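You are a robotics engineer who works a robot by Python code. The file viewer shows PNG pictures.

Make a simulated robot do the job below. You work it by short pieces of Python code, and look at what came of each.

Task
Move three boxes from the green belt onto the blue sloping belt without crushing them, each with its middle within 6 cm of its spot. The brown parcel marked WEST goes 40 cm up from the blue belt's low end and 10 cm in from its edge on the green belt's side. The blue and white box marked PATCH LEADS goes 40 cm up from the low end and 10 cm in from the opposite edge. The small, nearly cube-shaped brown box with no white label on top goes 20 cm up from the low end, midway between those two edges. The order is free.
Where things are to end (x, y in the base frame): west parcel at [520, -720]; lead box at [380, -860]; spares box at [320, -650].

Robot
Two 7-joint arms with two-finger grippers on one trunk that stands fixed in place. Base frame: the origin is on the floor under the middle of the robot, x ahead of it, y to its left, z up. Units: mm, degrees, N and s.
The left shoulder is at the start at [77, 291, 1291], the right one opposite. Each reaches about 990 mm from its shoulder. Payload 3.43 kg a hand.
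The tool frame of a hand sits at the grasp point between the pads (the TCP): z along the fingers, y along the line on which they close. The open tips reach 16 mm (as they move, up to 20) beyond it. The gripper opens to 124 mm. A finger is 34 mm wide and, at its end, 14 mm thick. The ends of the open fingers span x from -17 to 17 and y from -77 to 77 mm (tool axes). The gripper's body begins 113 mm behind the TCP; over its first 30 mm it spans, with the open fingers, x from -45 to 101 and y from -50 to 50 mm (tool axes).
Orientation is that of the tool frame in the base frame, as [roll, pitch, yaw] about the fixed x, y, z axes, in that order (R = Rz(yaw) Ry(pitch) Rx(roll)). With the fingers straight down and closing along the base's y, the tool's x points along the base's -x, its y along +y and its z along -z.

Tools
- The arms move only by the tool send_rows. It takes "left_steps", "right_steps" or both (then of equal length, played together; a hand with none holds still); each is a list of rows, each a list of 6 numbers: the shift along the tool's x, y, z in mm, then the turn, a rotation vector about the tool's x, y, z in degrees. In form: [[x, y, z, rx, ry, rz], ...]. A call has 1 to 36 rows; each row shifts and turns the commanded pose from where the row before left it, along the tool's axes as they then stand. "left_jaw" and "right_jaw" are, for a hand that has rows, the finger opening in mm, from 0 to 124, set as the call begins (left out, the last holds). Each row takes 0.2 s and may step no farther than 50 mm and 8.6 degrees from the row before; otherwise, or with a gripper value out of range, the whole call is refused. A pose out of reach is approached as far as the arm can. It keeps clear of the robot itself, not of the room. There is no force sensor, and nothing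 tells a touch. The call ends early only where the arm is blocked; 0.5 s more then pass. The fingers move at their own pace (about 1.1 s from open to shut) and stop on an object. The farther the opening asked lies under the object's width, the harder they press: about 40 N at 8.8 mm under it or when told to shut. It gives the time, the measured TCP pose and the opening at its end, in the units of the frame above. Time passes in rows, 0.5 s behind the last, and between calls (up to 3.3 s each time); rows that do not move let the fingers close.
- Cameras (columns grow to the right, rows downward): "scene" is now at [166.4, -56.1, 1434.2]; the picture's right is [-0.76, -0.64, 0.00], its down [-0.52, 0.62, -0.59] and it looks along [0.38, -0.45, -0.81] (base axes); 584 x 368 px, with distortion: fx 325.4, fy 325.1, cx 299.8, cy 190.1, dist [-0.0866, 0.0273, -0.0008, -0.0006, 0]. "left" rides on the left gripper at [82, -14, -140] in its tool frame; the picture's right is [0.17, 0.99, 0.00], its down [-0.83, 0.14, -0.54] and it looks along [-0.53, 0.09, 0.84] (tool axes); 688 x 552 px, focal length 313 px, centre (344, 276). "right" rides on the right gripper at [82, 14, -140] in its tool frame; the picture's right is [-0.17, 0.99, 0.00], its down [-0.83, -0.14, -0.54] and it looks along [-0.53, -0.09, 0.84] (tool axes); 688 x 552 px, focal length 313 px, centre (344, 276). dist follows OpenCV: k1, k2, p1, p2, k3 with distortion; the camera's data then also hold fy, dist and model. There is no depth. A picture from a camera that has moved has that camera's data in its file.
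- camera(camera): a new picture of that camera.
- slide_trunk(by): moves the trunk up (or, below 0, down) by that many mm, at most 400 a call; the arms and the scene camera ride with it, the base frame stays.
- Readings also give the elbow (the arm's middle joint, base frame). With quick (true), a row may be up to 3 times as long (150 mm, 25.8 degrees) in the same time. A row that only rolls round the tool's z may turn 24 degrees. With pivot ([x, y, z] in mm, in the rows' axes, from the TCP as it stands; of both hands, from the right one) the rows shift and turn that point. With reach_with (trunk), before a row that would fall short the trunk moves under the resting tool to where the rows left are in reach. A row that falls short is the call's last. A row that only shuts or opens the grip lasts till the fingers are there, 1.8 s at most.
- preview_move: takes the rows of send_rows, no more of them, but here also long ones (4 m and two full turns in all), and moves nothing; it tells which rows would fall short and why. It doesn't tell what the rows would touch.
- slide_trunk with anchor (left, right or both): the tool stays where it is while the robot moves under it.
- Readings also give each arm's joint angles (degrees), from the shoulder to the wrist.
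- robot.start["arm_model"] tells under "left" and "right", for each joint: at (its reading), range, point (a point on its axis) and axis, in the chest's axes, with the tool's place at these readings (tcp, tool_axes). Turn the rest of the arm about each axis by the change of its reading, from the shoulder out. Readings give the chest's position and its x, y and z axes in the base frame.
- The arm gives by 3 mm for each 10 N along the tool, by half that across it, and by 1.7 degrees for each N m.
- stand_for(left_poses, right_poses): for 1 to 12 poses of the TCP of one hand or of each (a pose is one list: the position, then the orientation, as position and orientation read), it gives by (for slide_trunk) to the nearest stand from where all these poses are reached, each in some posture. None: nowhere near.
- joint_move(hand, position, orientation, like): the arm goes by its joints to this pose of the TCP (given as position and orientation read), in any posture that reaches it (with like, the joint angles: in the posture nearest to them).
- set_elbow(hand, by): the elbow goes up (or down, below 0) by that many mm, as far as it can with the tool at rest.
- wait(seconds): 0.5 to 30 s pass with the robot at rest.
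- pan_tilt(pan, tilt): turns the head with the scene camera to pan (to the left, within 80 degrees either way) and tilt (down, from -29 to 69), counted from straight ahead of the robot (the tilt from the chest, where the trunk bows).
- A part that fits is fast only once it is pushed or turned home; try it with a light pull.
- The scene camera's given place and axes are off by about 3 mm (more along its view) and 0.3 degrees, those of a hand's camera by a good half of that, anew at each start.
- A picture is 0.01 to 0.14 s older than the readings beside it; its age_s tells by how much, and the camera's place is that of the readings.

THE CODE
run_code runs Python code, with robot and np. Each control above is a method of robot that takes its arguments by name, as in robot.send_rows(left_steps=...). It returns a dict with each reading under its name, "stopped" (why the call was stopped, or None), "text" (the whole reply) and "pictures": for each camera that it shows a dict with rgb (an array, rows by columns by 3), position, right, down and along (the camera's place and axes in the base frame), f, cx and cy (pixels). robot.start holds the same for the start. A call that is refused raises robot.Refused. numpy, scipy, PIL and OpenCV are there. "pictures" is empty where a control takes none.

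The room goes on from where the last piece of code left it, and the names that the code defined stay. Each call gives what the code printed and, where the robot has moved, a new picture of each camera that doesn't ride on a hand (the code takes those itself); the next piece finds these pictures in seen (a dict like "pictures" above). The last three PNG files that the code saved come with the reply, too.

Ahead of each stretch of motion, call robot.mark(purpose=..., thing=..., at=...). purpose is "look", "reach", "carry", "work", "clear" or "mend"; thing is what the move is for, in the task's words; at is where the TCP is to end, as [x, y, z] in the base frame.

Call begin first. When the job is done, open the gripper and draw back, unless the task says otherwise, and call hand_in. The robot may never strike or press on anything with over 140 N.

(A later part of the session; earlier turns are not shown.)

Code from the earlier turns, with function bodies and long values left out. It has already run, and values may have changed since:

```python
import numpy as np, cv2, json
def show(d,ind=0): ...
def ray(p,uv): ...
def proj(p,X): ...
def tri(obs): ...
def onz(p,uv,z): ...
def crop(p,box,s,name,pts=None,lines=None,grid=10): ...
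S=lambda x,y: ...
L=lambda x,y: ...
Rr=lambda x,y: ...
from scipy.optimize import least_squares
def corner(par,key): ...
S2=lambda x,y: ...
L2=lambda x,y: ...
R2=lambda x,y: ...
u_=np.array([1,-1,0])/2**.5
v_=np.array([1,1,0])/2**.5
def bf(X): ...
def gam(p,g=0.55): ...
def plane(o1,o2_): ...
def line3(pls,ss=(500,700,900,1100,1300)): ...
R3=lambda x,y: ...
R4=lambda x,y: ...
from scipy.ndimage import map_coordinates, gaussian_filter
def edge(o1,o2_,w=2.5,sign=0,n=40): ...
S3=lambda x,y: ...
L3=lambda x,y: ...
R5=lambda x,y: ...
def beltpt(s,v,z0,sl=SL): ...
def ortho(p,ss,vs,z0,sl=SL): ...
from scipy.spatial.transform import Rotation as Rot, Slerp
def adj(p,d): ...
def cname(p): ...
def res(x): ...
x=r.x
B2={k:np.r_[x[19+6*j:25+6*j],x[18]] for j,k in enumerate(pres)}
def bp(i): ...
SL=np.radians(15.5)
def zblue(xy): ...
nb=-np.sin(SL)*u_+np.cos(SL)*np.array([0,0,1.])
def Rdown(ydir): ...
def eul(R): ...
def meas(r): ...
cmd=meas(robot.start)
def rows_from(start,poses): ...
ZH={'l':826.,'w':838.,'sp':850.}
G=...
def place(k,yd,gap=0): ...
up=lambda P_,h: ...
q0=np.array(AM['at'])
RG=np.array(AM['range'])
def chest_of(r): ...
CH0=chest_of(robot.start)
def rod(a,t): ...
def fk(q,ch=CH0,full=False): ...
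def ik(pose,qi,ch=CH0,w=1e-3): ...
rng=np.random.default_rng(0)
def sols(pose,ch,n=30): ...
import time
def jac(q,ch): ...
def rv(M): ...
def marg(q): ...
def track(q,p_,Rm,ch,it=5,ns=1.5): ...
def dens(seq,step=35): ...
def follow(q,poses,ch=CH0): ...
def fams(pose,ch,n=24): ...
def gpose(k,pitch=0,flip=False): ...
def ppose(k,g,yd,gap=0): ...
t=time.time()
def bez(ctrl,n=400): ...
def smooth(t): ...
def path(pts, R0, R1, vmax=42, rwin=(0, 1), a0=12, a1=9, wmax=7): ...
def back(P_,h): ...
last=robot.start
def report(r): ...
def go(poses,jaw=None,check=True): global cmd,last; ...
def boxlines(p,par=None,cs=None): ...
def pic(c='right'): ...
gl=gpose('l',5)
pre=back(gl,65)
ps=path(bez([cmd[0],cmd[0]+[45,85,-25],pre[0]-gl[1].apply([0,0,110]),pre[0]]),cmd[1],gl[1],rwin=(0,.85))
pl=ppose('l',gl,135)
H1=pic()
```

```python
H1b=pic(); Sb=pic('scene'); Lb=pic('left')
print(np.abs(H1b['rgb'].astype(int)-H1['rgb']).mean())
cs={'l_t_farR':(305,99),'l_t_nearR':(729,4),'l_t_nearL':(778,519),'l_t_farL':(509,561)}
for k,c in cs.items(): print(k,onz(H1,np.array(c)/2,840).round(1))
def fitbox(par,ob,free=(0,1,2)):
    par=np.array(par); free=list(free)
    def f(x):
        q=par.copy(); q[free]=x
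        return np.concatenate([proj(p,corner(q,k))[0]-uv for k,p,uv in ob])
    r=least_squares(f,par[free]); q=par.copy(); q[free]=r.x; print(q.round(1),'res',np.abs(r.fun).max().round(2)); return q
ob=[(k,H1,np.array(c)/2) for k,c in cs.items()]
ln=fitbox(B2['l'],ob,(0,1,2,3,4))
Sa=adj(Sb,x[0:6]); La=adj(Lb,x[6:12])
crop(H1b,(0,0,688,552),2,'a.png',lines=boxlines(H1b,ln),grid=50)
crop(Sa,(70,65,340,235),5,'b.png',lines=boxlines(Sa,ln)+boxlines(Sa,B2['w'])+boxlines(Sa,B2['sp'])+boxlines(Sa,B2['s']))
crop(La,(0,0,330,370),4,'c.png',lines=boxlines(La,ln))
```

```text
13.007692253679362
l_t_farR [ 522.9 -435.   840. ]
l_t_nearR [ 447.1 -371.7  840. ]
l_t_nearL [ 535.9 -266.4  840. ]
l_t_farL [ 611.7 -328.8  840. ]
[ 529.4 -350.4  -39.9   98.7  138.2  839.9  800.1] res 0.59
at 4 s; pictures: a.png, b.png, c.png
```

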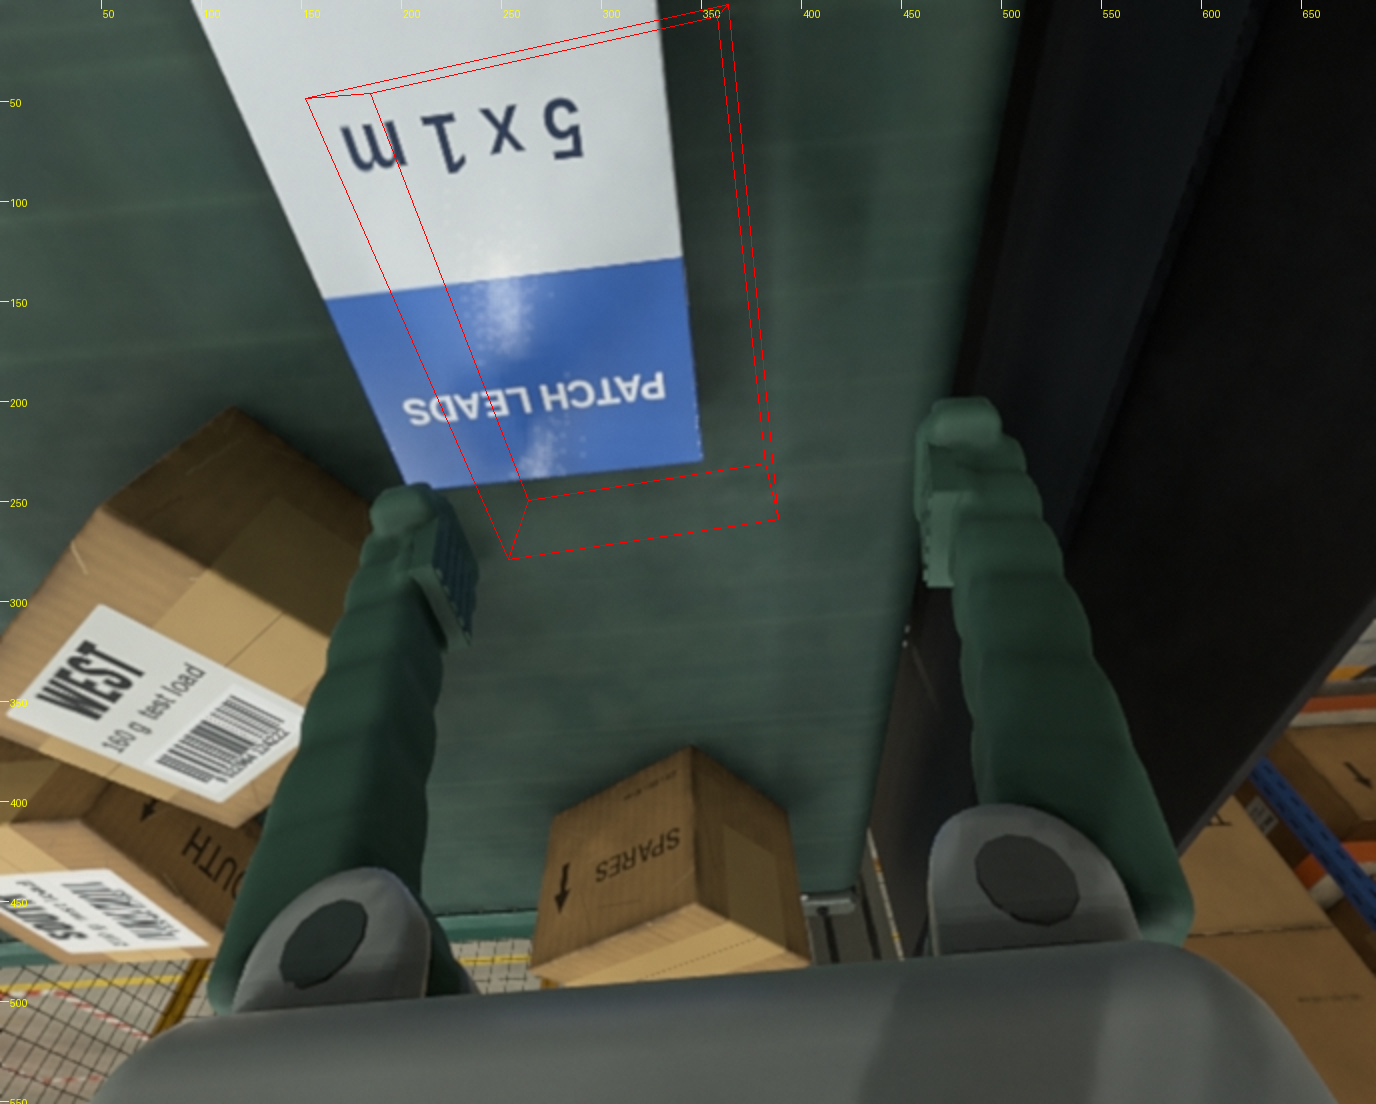

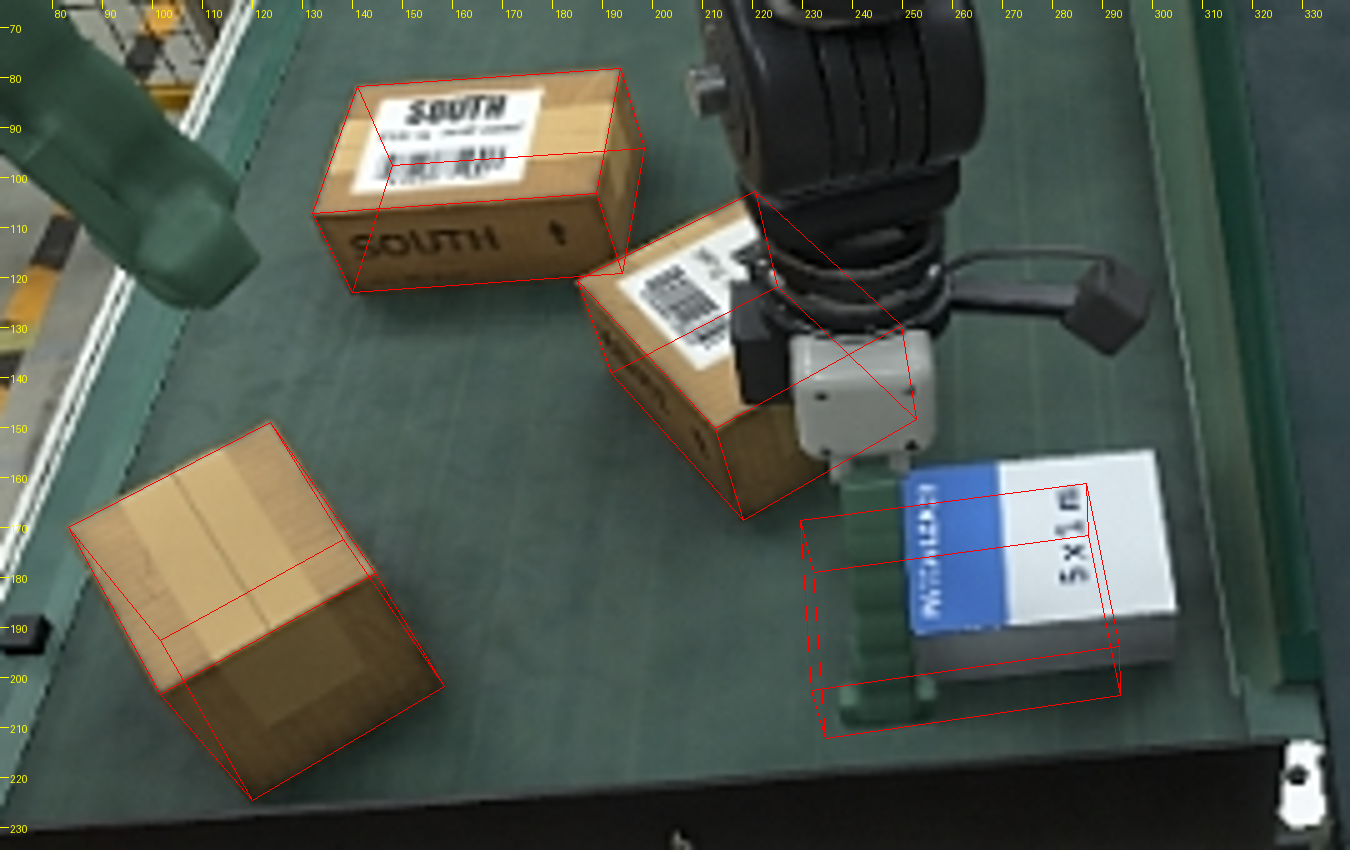

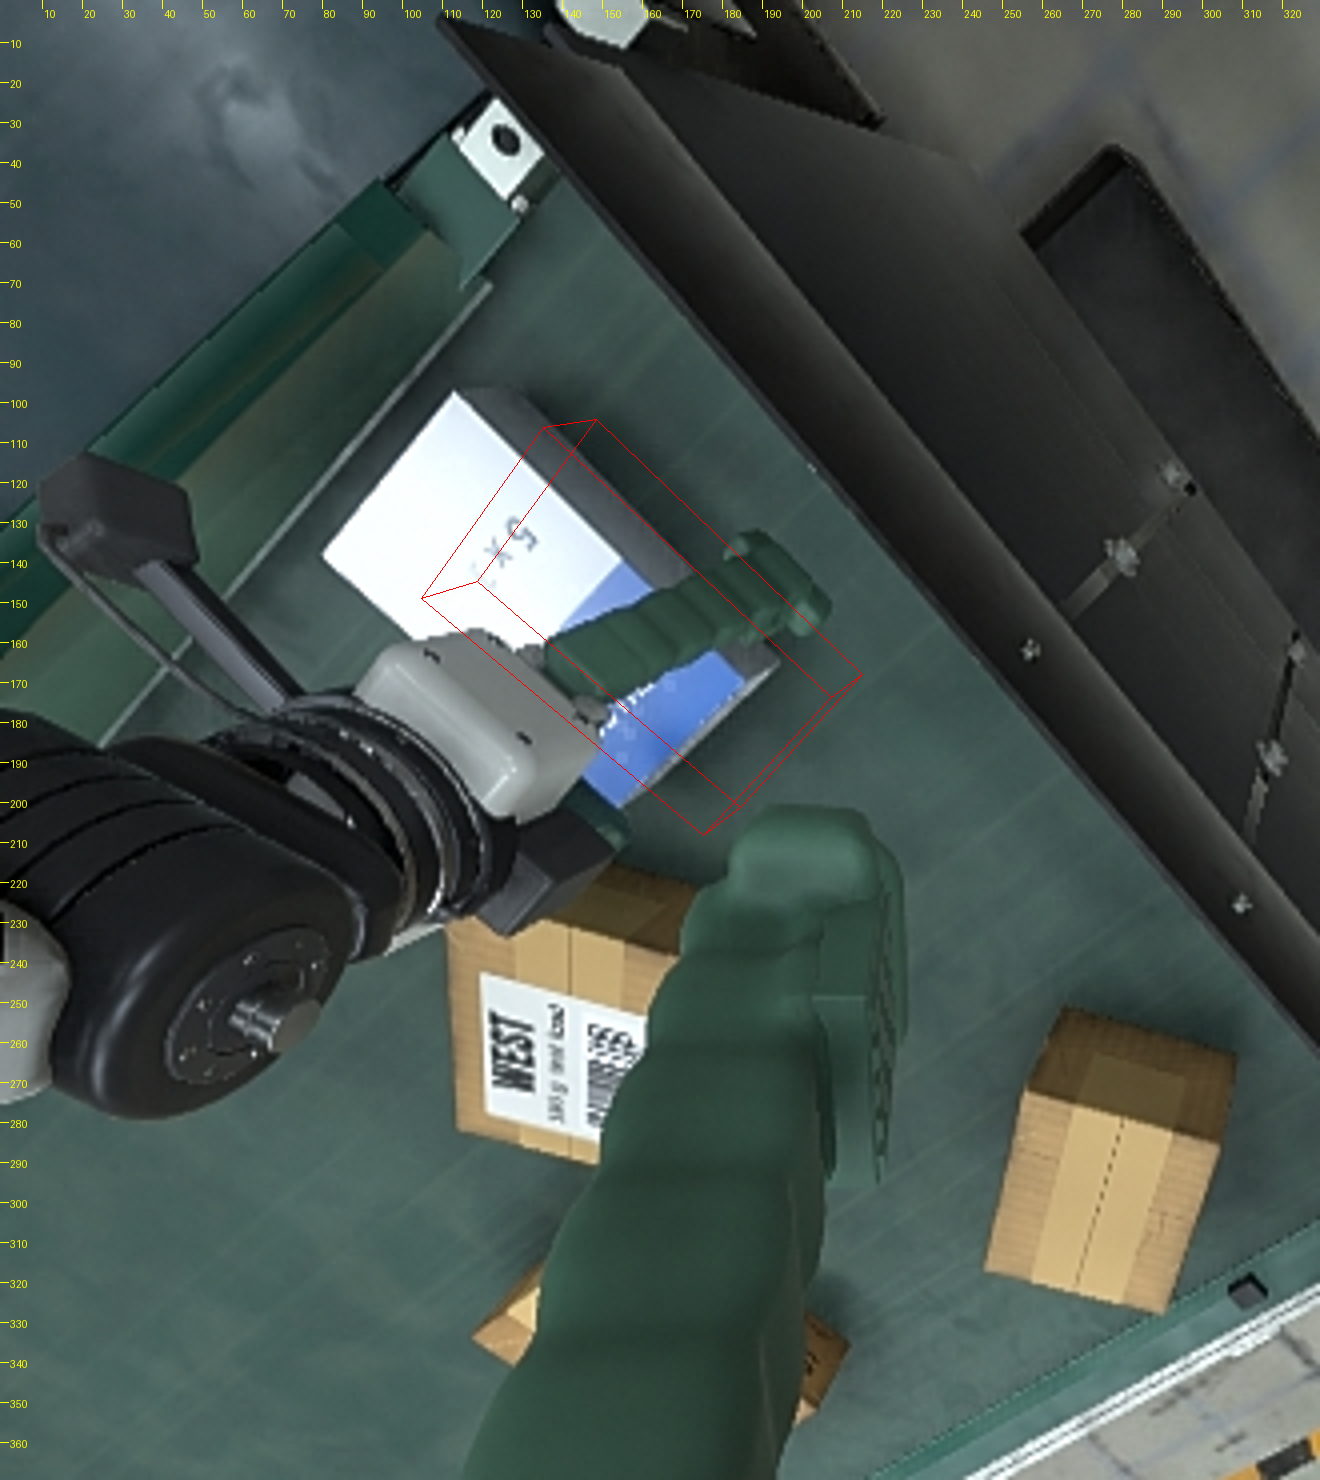

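```python
H1c=pic(); 
d=np.abs(gaussian_filter(H1c['rgb'].astype(float).mean(2),1.5)-gaussian_filter(H1b['rgb'].astype(float).mean(2),1.5)); print('diff',d.mean().round(2),d.max().round(1))
ob=[('l_t_nearL',H1b,np.array([703,458])/2),
    ('l_t_nearR',La,np.array([454,391])/4),('l_t_farR',La,np.array([321,555])/4),('l_t_farL',La,np.array([619,807])/4),
    ('l_t_farR',Sa,np.array([70+1154/5,65+450/5])),('l_t_nearR',Sa,np.array([70+1177/5,65+609/5]))]
ln=fitbox(B2['l'],ob)
for uv in [(703,458),(683,257),(657,0),(324,299),(190,0),(404,485)]:
    Xk=onz(H1b,np.array(uv)/2,840); t=np.radians(ln[2]); dd=Xk[:2]-ln[:2]
    print(uv,Xk.round(1),round(dd@[np.cos(t),np.sin(t)],1),round(dd@[-np.sin(t),np.cos(t)],1))
print(bf(np.array([*ln[:2],0])))
crop(H1c,(0,0,688,552),2,'a.png',lines=boxlines(H1c,ln),grid=50)
```

```text
diff 6.05 17.2
[ 523.3 -387.   -43.    99.6  139.2  839.9  800.1] res 1.78
(703, 458) [ 534.6 -302.4  840. ] -49.4 69.6
(683, 257) [ 492.4 -346.5  840. ] -50.2 8.6
(657, 0) [ 456.7 -383.9  840. ] -50.8 -43.2
(324, 299) [ 564.1 -414.8  840. ] 48.8 7.4
(190, 0) [ 521.6 -459.9  840. ] 48.4 -54.6
(404, 485) [ 605.9 -372.1  840. ] 50.2 67.2
[643.7  96.4   0. ]
at 4 s; pictures: a.png
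```

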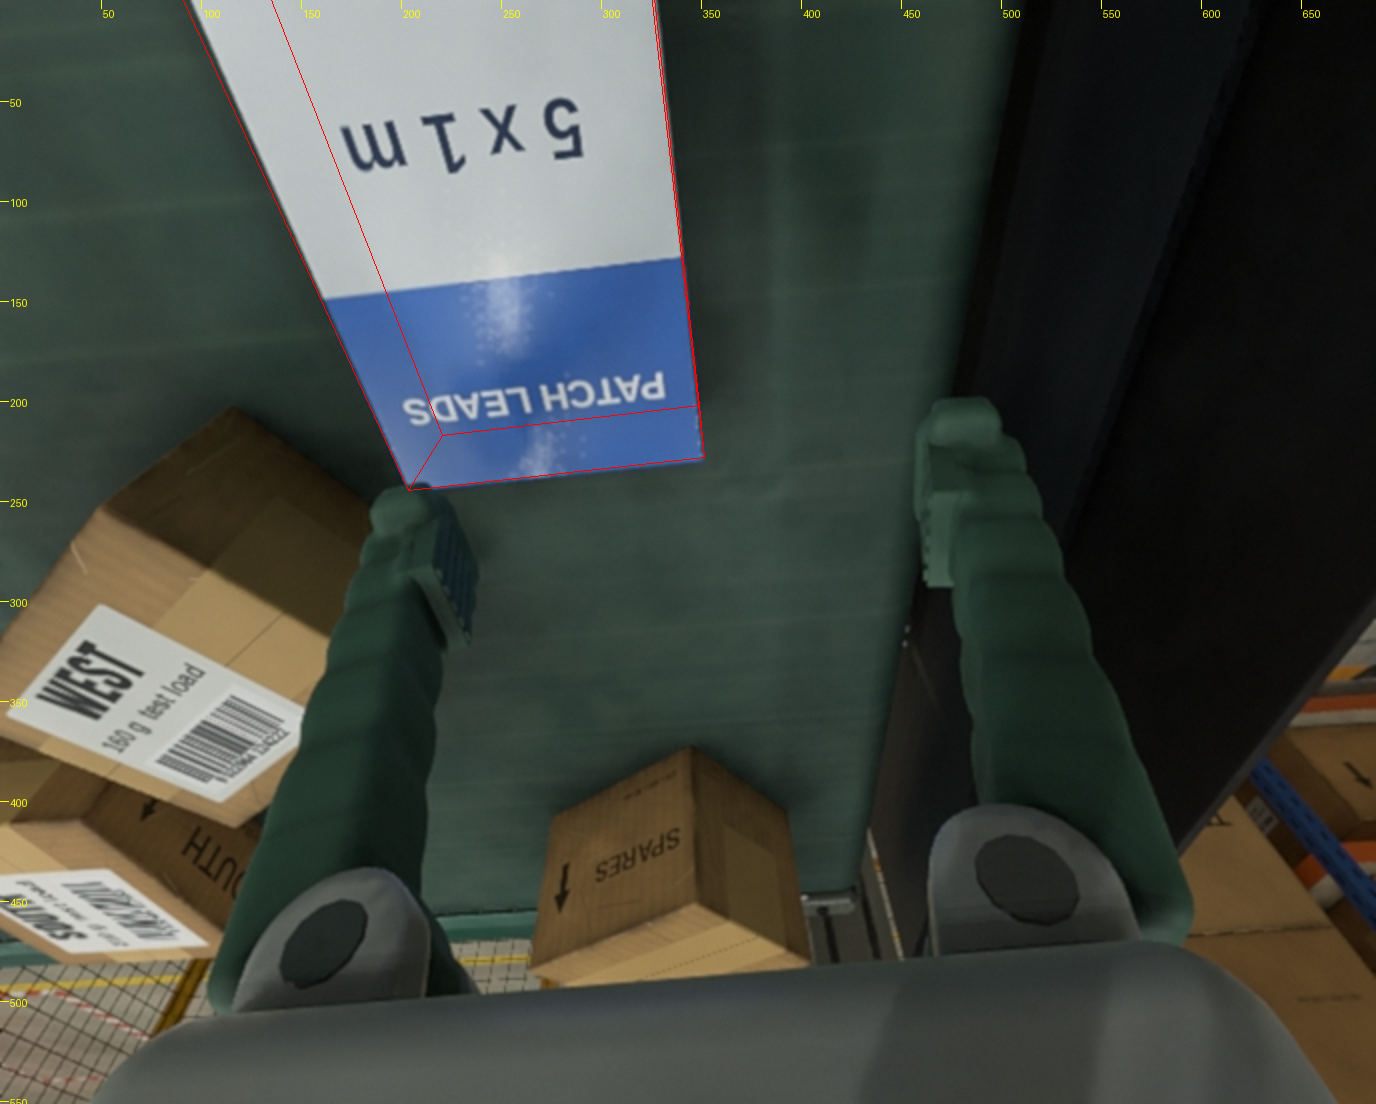

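```python
ln[2]=-43.2; B2['l']=ln
G['l']=(np.array([*ln[:2],ZH['l']]),Rdown(ln[2]+180))
gl=gpose('l',5); a=back(gl,70)[0]; b=back(gl,44)[0]
pts=np.vstack([bez([cmd[0],a+[0,0,3],back(gl,66)[0],b]),np.linspace(b,gl[0],50)[1:]])
ps=path(pts,cmd[1],gl[1],vmax=24,rwin=(0,.6),a0=8,a1=5)
for p,R in ps: print(gl[1].inv().apply(p-gl[0]).round(1))
robot.mark(purpose='reach',thing='blue and white box marked PATCH LEADS',at=[float(a) for a in gl[0]])
go(ps)
H2=pic(); crop(H2,(0,0,688,552),2,'a.png',lines=boxlines(H2,B2['l']),grid=50)
```

```text
[-64.7  41.6 -59.8]
[-54.9  35.3 -61.7]
[-39.2  25.1 -64.4]
[-20.1  12.9 -66.2]
[ -2.3   1.5 -60.4]
[ -0.    0.  -39.7]
[ -0.    0.  -23.1]
[  0.    0.  -10.9]
[-0.  -0.  -3.2]
[0. 0. 0.]
t 5.8 stopped None pos [ 522.7 -386.   824.4] err(tool) [-0.1  1.1  1.6] rot [-0.29  0.1   0.1 ] w 124.2 
 q [-47.7, 134.7, 37.6, 104.0, -42.2, 0.3, 97.4] elbow [359.6, -549.6, 1337.7] chest [60.7, -1.0, 1298.7]
at 6 s; pictures: scene, a.png
```

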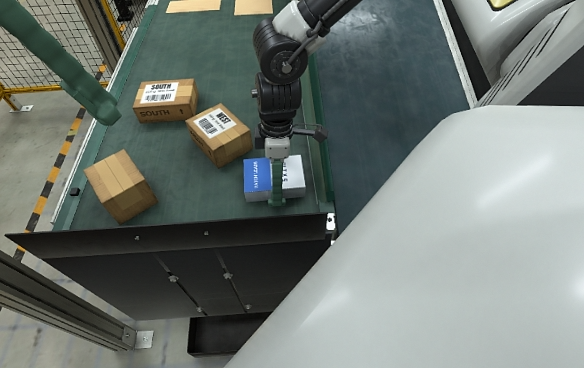

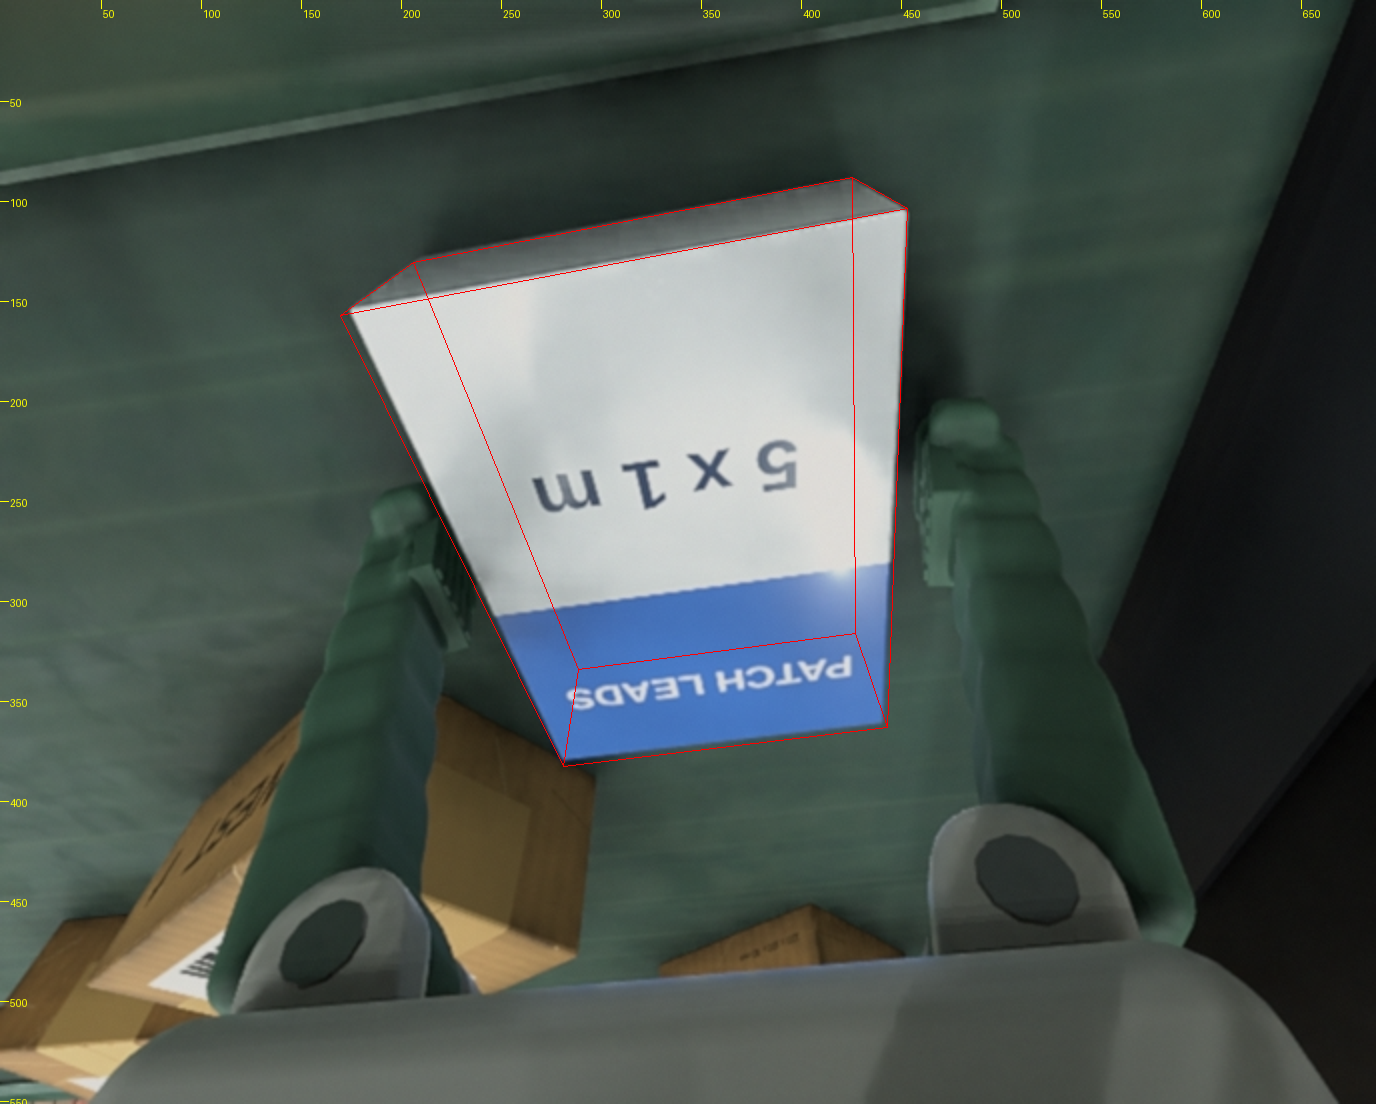

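```python
ob=[('l_t_farR',H2,np.array([349,309])/2),('l_t_nearR',H2,np.array([907,209])/2),('l_t_nearL',H2,np.array([885,722])/2),('l_t_farL',H2,np.array([566,760])/2),('l_b_farR',H2,np.array([417,258])/2),('l_b_nearR',H2,np.array([853,177])/2),
    ('l_t_nearL',H1b,np.array([703,458])/2),
    ('l_t_nearR',La,np.array([454,391])/4),('l_t_farR',La,np.array([321,555])/4),('l_t_farL',La,np.array([619,807])/4),
    ('l_t_farR',Sa,np.array([70+1154/5,65+450/5])),('l_t_nearR',Sa,np.array([70+1177/5,65+609/5]))]
lf=fitbox(B2['l'],ob,range(7))
robot.mark(purpose='reach',thing='blue and white box marked PATCH LEADS',at=[float(a) for a in gl[0]])
go([cmd],jaw=round(lf[3]-3.2,1),check=False); print(round(lf[3]-3.2,1))
H3=pic(); crop(H3,(0,0,688,552),2,'a.png',grid=50)
```

```text
[ 523.  -386.8  -43.4   98.9  139.4  838.2  799.5] res 1.48
t 7.2 stopped None pos [ 523.4 -386.7  824.9] err(tool) [-0.2  0.1  1.1] rot [-0.2 -0.1 -0. ] w 104.8 
 q [-47.7, 134.4, 37.6, 104.3, -41.9, 0.0, 97.2] elbow [359.6, -552.8, 1335.1] chest [60.7, -1.0, 1298.7]
95.7
at 7 s; pictures: scene, a.png
```

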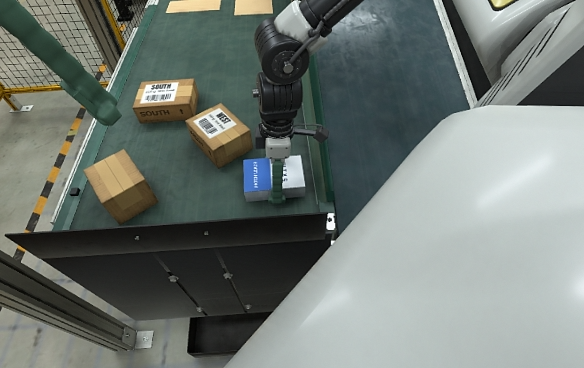

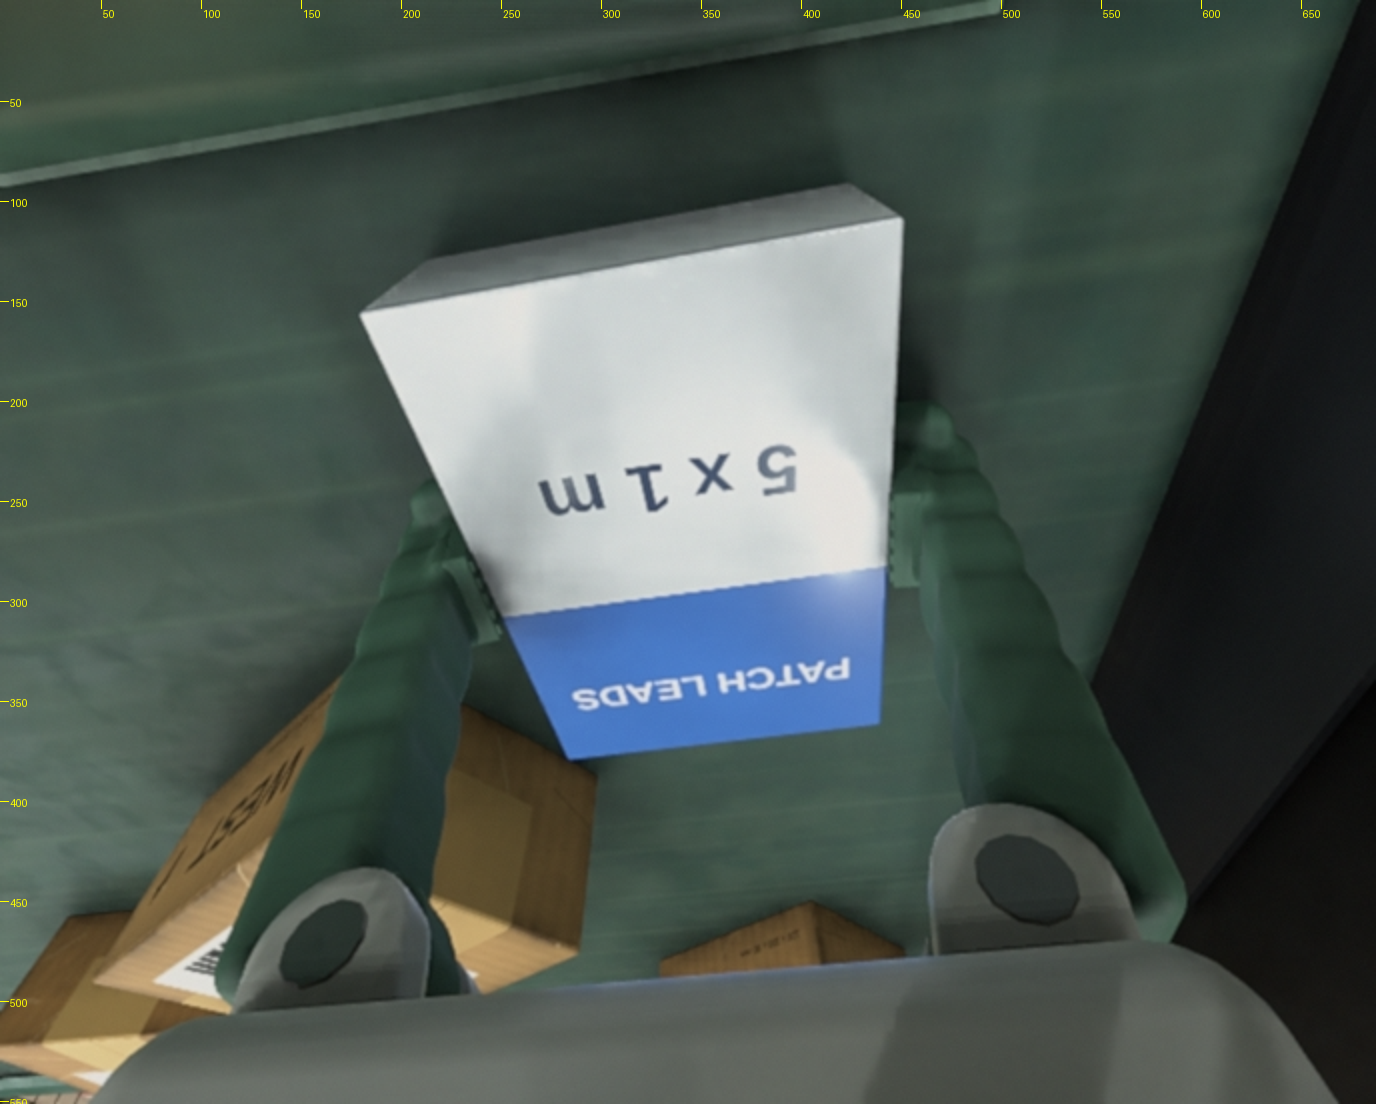

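```python
r=robot.camera(camera='right'); print(r['text']); H3b=r['pictures']['right']
for Hh,cs in ((H2,[(349,309),(907,209),(885,722),(566,760)]),(H3,[(360,314),(903,217),(880,723),(569,759)])):
    c=np.array([onz(Hh,np.array(a)/2,838.5) for a in cs]); print(np.linalg.norm(c-np.roll(c,-1,0),axis=1).round(1),c.mean(0).round(1))
crop(gam(H3b,.7),(160,80,520,400),4,'a.png',grid=20)
crop(gam(H2,.7),(160,80,520,400),4,'b.png',grid=20)
crop(gam(pic('left'),.7),(40,60,240,230),7,'c.png',grid=20)
```

```text
taken
[ 98.7 138.   98.4 138.6] [ 522.6 -387.   838.5]
[ 97.6 139.7  97.7 140.2] [ 525.6 -387.2  838.5]
at 7 s; pictures: a.png, b.png, c.png
```

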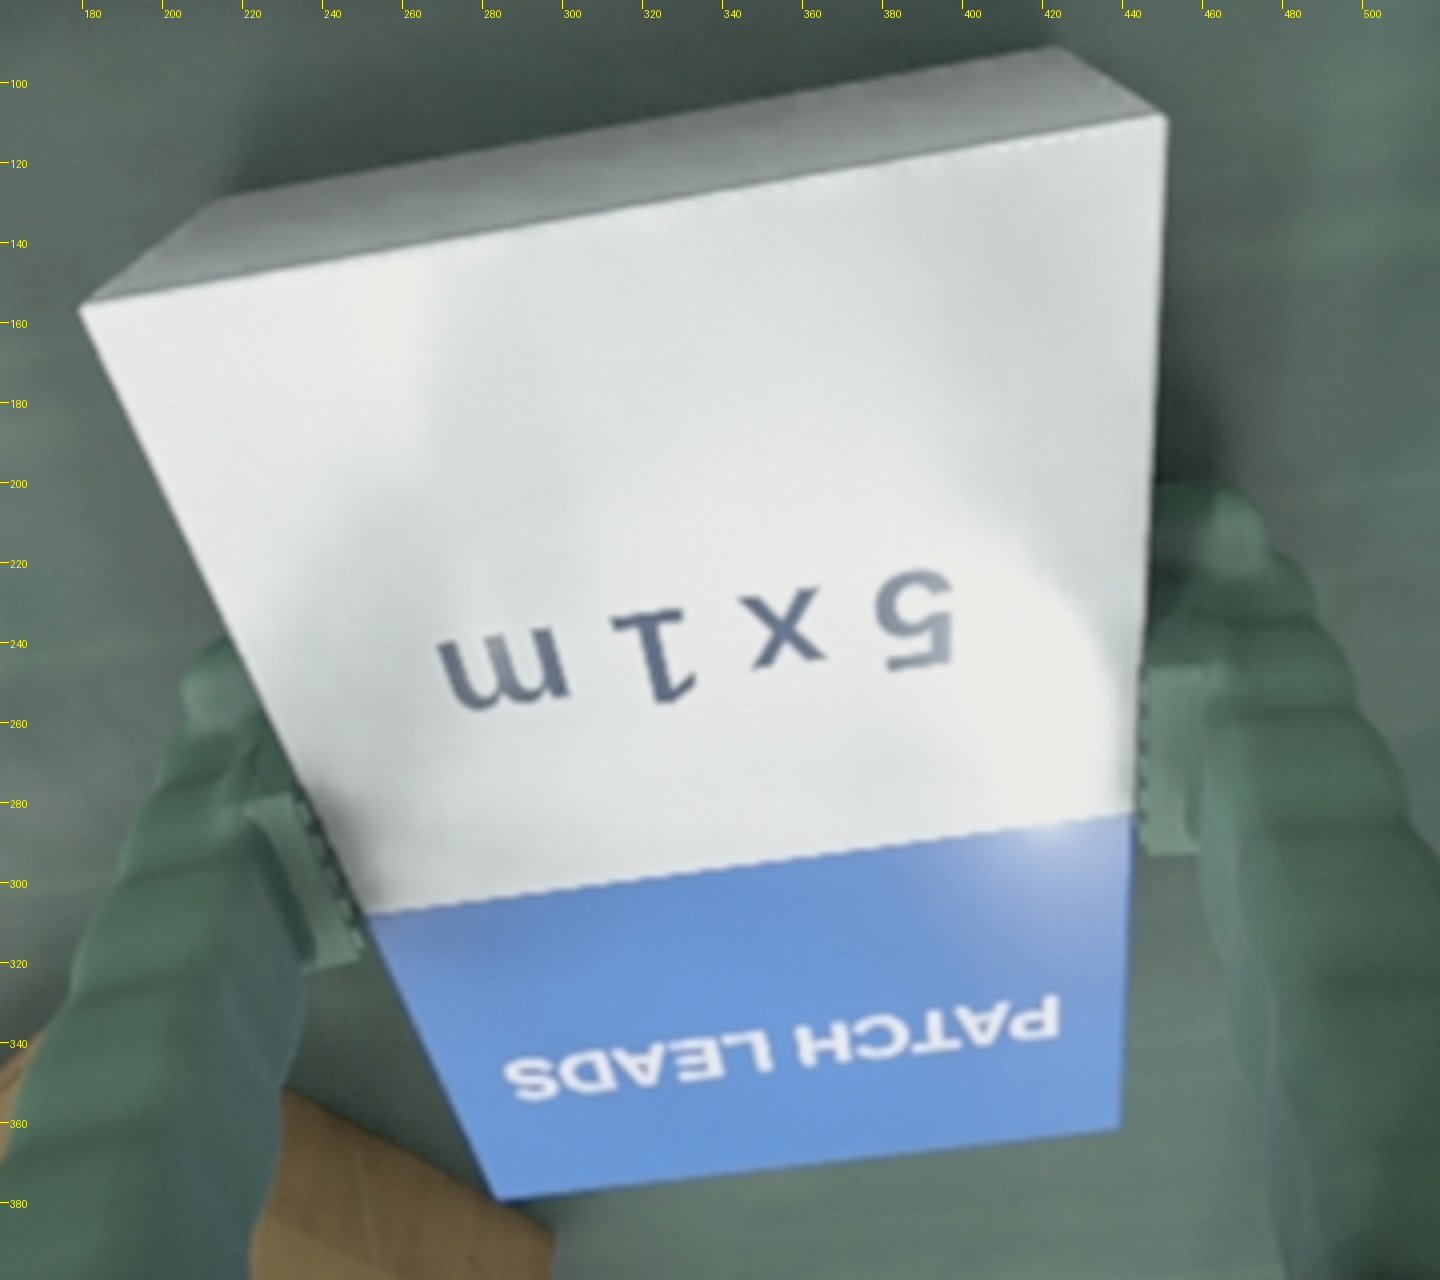

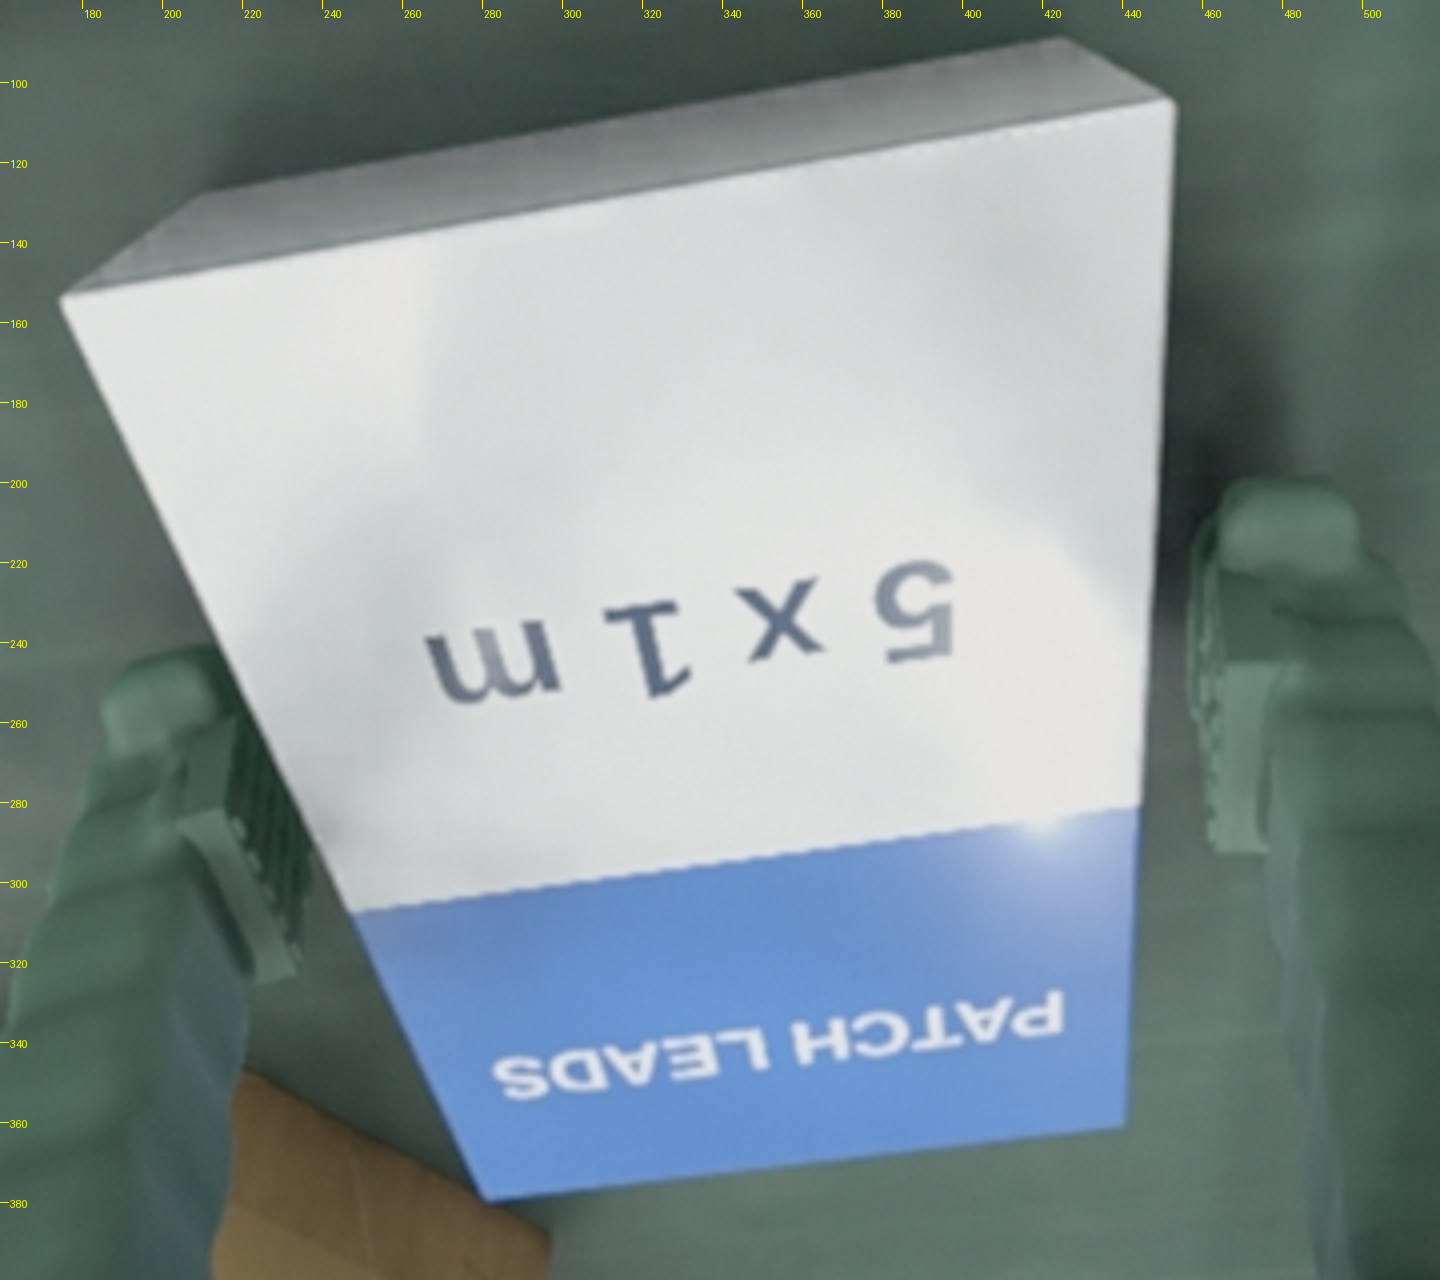

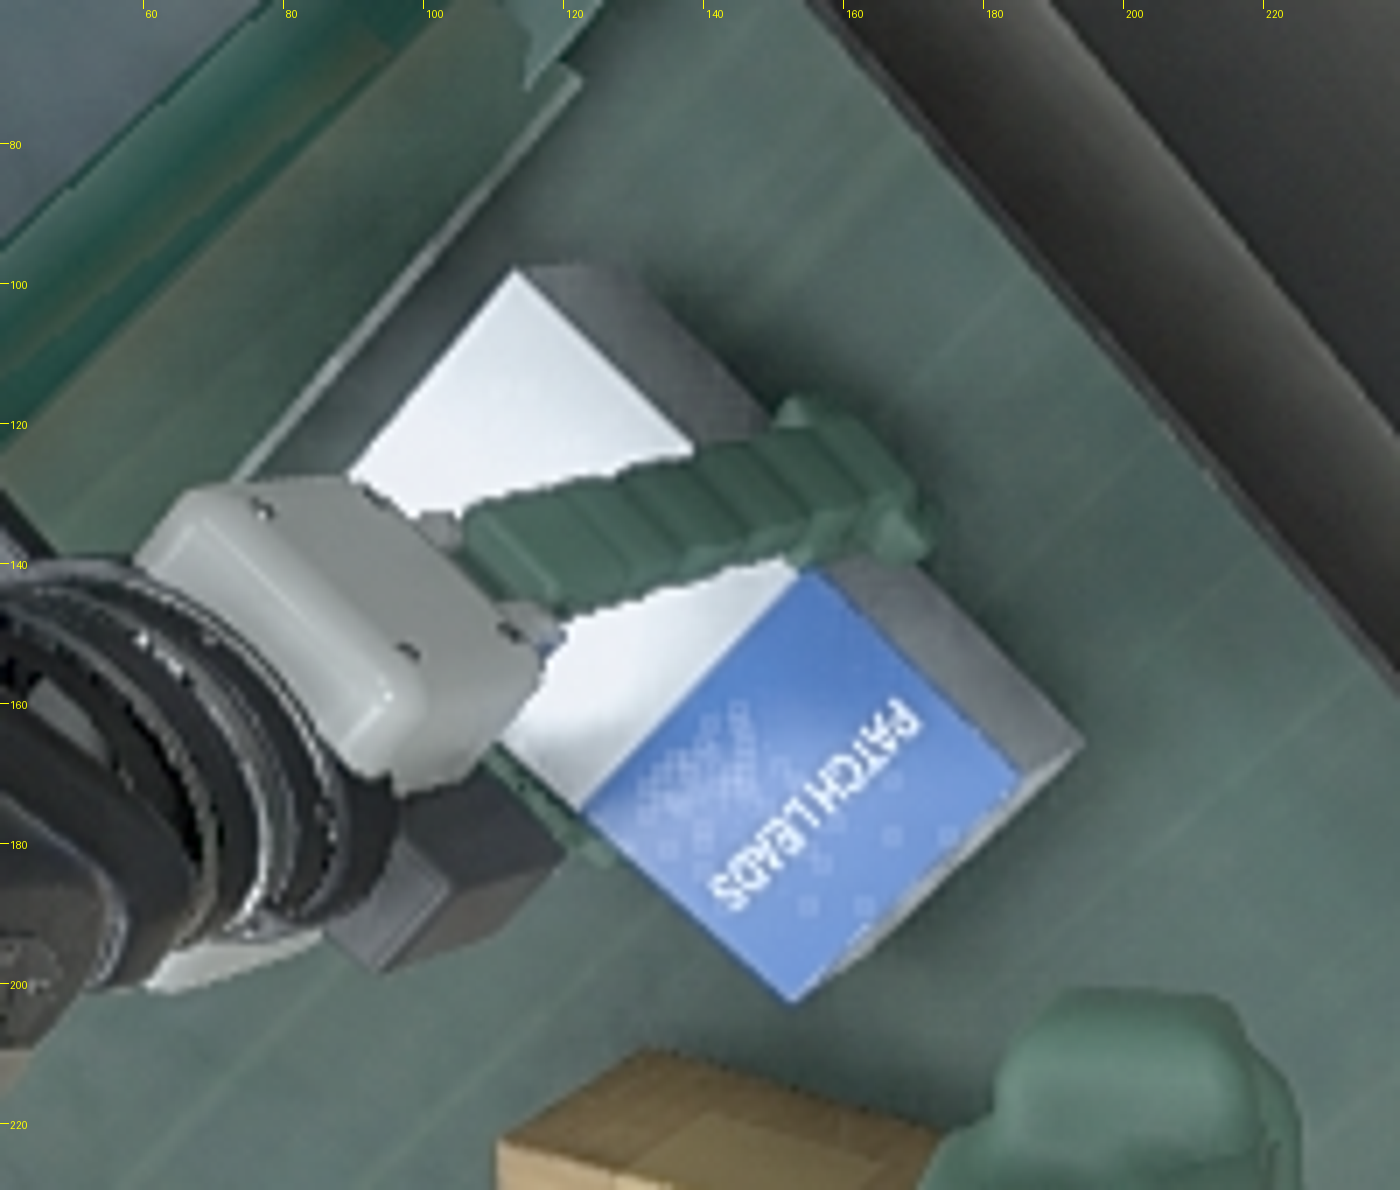

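```python
TC=dict(position=np.array([82,14,-140.]),right=np.array([-.1648,.9863,0]),down=np.array([-.8305,-.1388,-.5394]),along=np.array([-.5320,-.0889,.8420]),f=313.1,cx=344.,cy=276.)
cv=lambda x,y:np.array([160+x/4,80+y/4])
for nm,o in {'124.2':[(225,810),(296,975),(1213,662),(1208,850)],'104.8':[(297,795),(362,957),(1140,668),(1138,852)]}.items():
    f=lambda v:(proj(TC,[[v[0],-v[1]+v[3],v[2]],[-v[0],-v[1]+v[3],v[2]],[v[0],v[1]+v[3],v[2]],[-v[0],v[1]+v[3],v[2]]])-np.array([cv(*a) for a in o])).ravel()
    r=least_squares(f,[13,55,-15,0]); print(nm,'half width, half gap, z, off',r.x.round(1),np.abs(r.fun).max().round(2))
robot.mark(purpose='mend',thing='blue and white box marked PATCH LEADS',at=[float(a) for a in gl[0]])
go([cmd],jaw=103.5,check=False)
H4=pic(); crop(gam(H4,.7),(160,80,520,400),4,'a.png',grid=20)
```

```text
124.2 half width, half gap, z, off [ 12.5  56.2 -19.8  -1.6] 0.89
104.8 half width, half gap, z, off [ 12.4  48.2 -18.4  -1.2] 0.67
t 8.2 stopped None pos [ 523.6 -386.6  824.9] err(tool) [-0.4  0.1  1.1] rot [-0.21 -0.2  -0.1 ] w 106.5 
 q [-47.7, 134.4, 37.6, 104.2, -41.9, 0.0, 97.2] elbow [359.6, -552.8, 1335.1] chest [60.7, -1.0, 1298.7]
at 8 s; pictures: scene, a.png
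```

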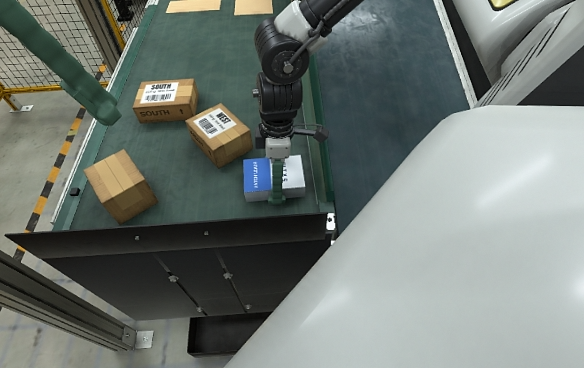

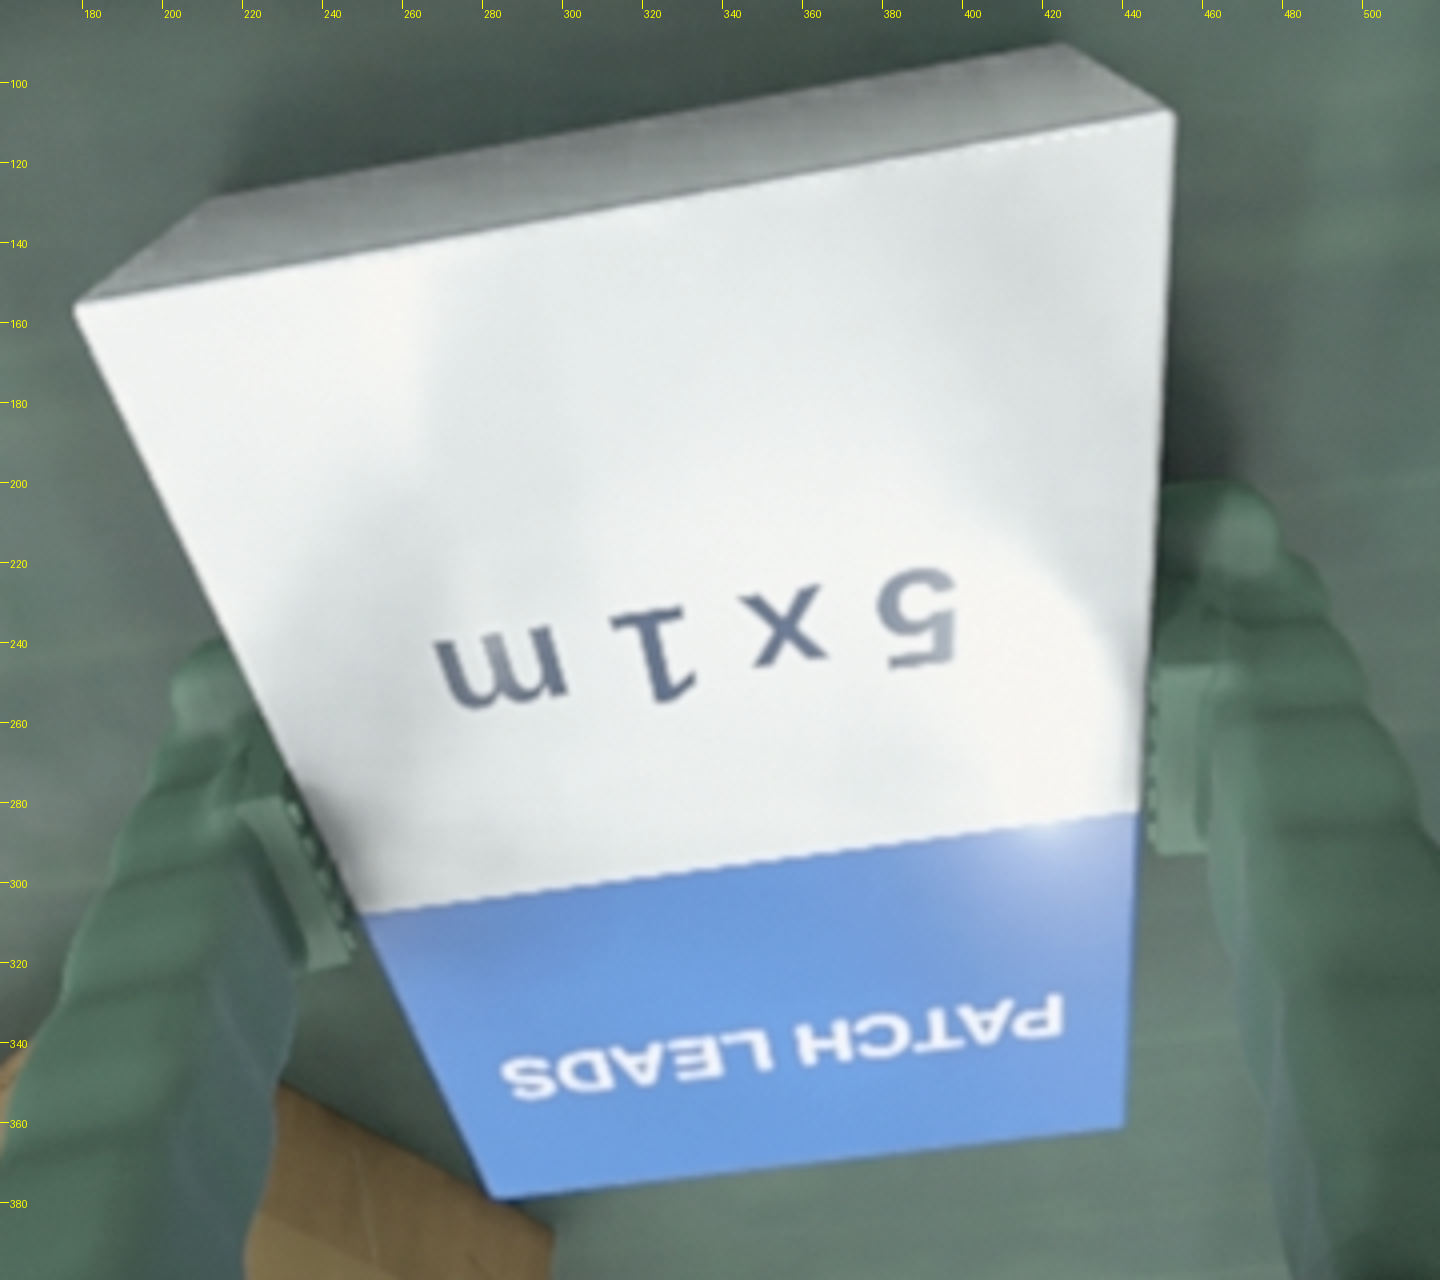

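```python
def boxcs(par): return np.array([corner(par,f'x_{tb}_{a}') for tb in 'tb' for a in ('nearR','nearL','farL','farR')])
def held(par,g): return g[1].inv().apply(boxcs(par)-g[0])
def clear(hc,pose):
    c=pose[0]+pose[1].apply(hc)[4:]
    e=np.vstack([np.linspace(c[i],c[(i+1)%4],15) for i in range(4)])
    s=e@u_; v=e@v_
    zs=np.where(v>5,800,np.maximum(789.5+(s-500)*np.tan(SL)+np.where(v>-42,7,0),np.where(v>-42,810,0)))
    return (e[:,2]-zs).min()
hl=held(B2['l'],gl)
pl=ppose('l',gl,135); prel=(pl[0]+nb*25,pl[1])
lift=(gl[0]+[0,-4,62],gl[1])
ps1=path(bez([gl[0],gl[0]+[0,0,35],lift[0]]),gl[1],gl[1],vmax=24,a0=6,a1=9)
ps2=path(bez([lift[0],lift[0]+[-12,-55,95],prel[0]+nb*95+[10,70,0],prel[0]]),gl[1],pl[1],vmax=42,rwin=(0,.8),a0=10,a1=7)
print(len(ps1),len(ps2),[round(clear(hl,p)) for p in ps1+ps2])
print(robot.preview_move(right_steps=rows_from(cmd,ps1+ps2+[pl]))['text'])
robot.mark(purpose='carry',thing='blue and white box marked PATCH LEADS',at=[float(a) for a in pl[0]])
go(ps1)
H5=pic(); crop(gam(H5,.7),(160,80,520,400),4,'a.png',grid=20)
```

```text
6 18 [4, 12, 26, 45, 57, 62, 67, 78, 39, 53, 67, 77, 85, 90, 99, 99, 95, 88, 77, 64, 50, 38, 30, 26]
every row is in reach
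t 9.9 stopped None pos [ 521.6 -390.4  883.7] err(tool) [1.1 1.7 4.2] rot [-0.31 -0.2  -0.1 ] w 106.5 
 q [-38.9, 132.0, 37.5, 108.9, -47.4, 3.5, 98.6] elbow [339.2, -565.8, 1373.1] chest [60.9, -1.2, 1298.7]
at 10 s; pictures: scene, a.png
```

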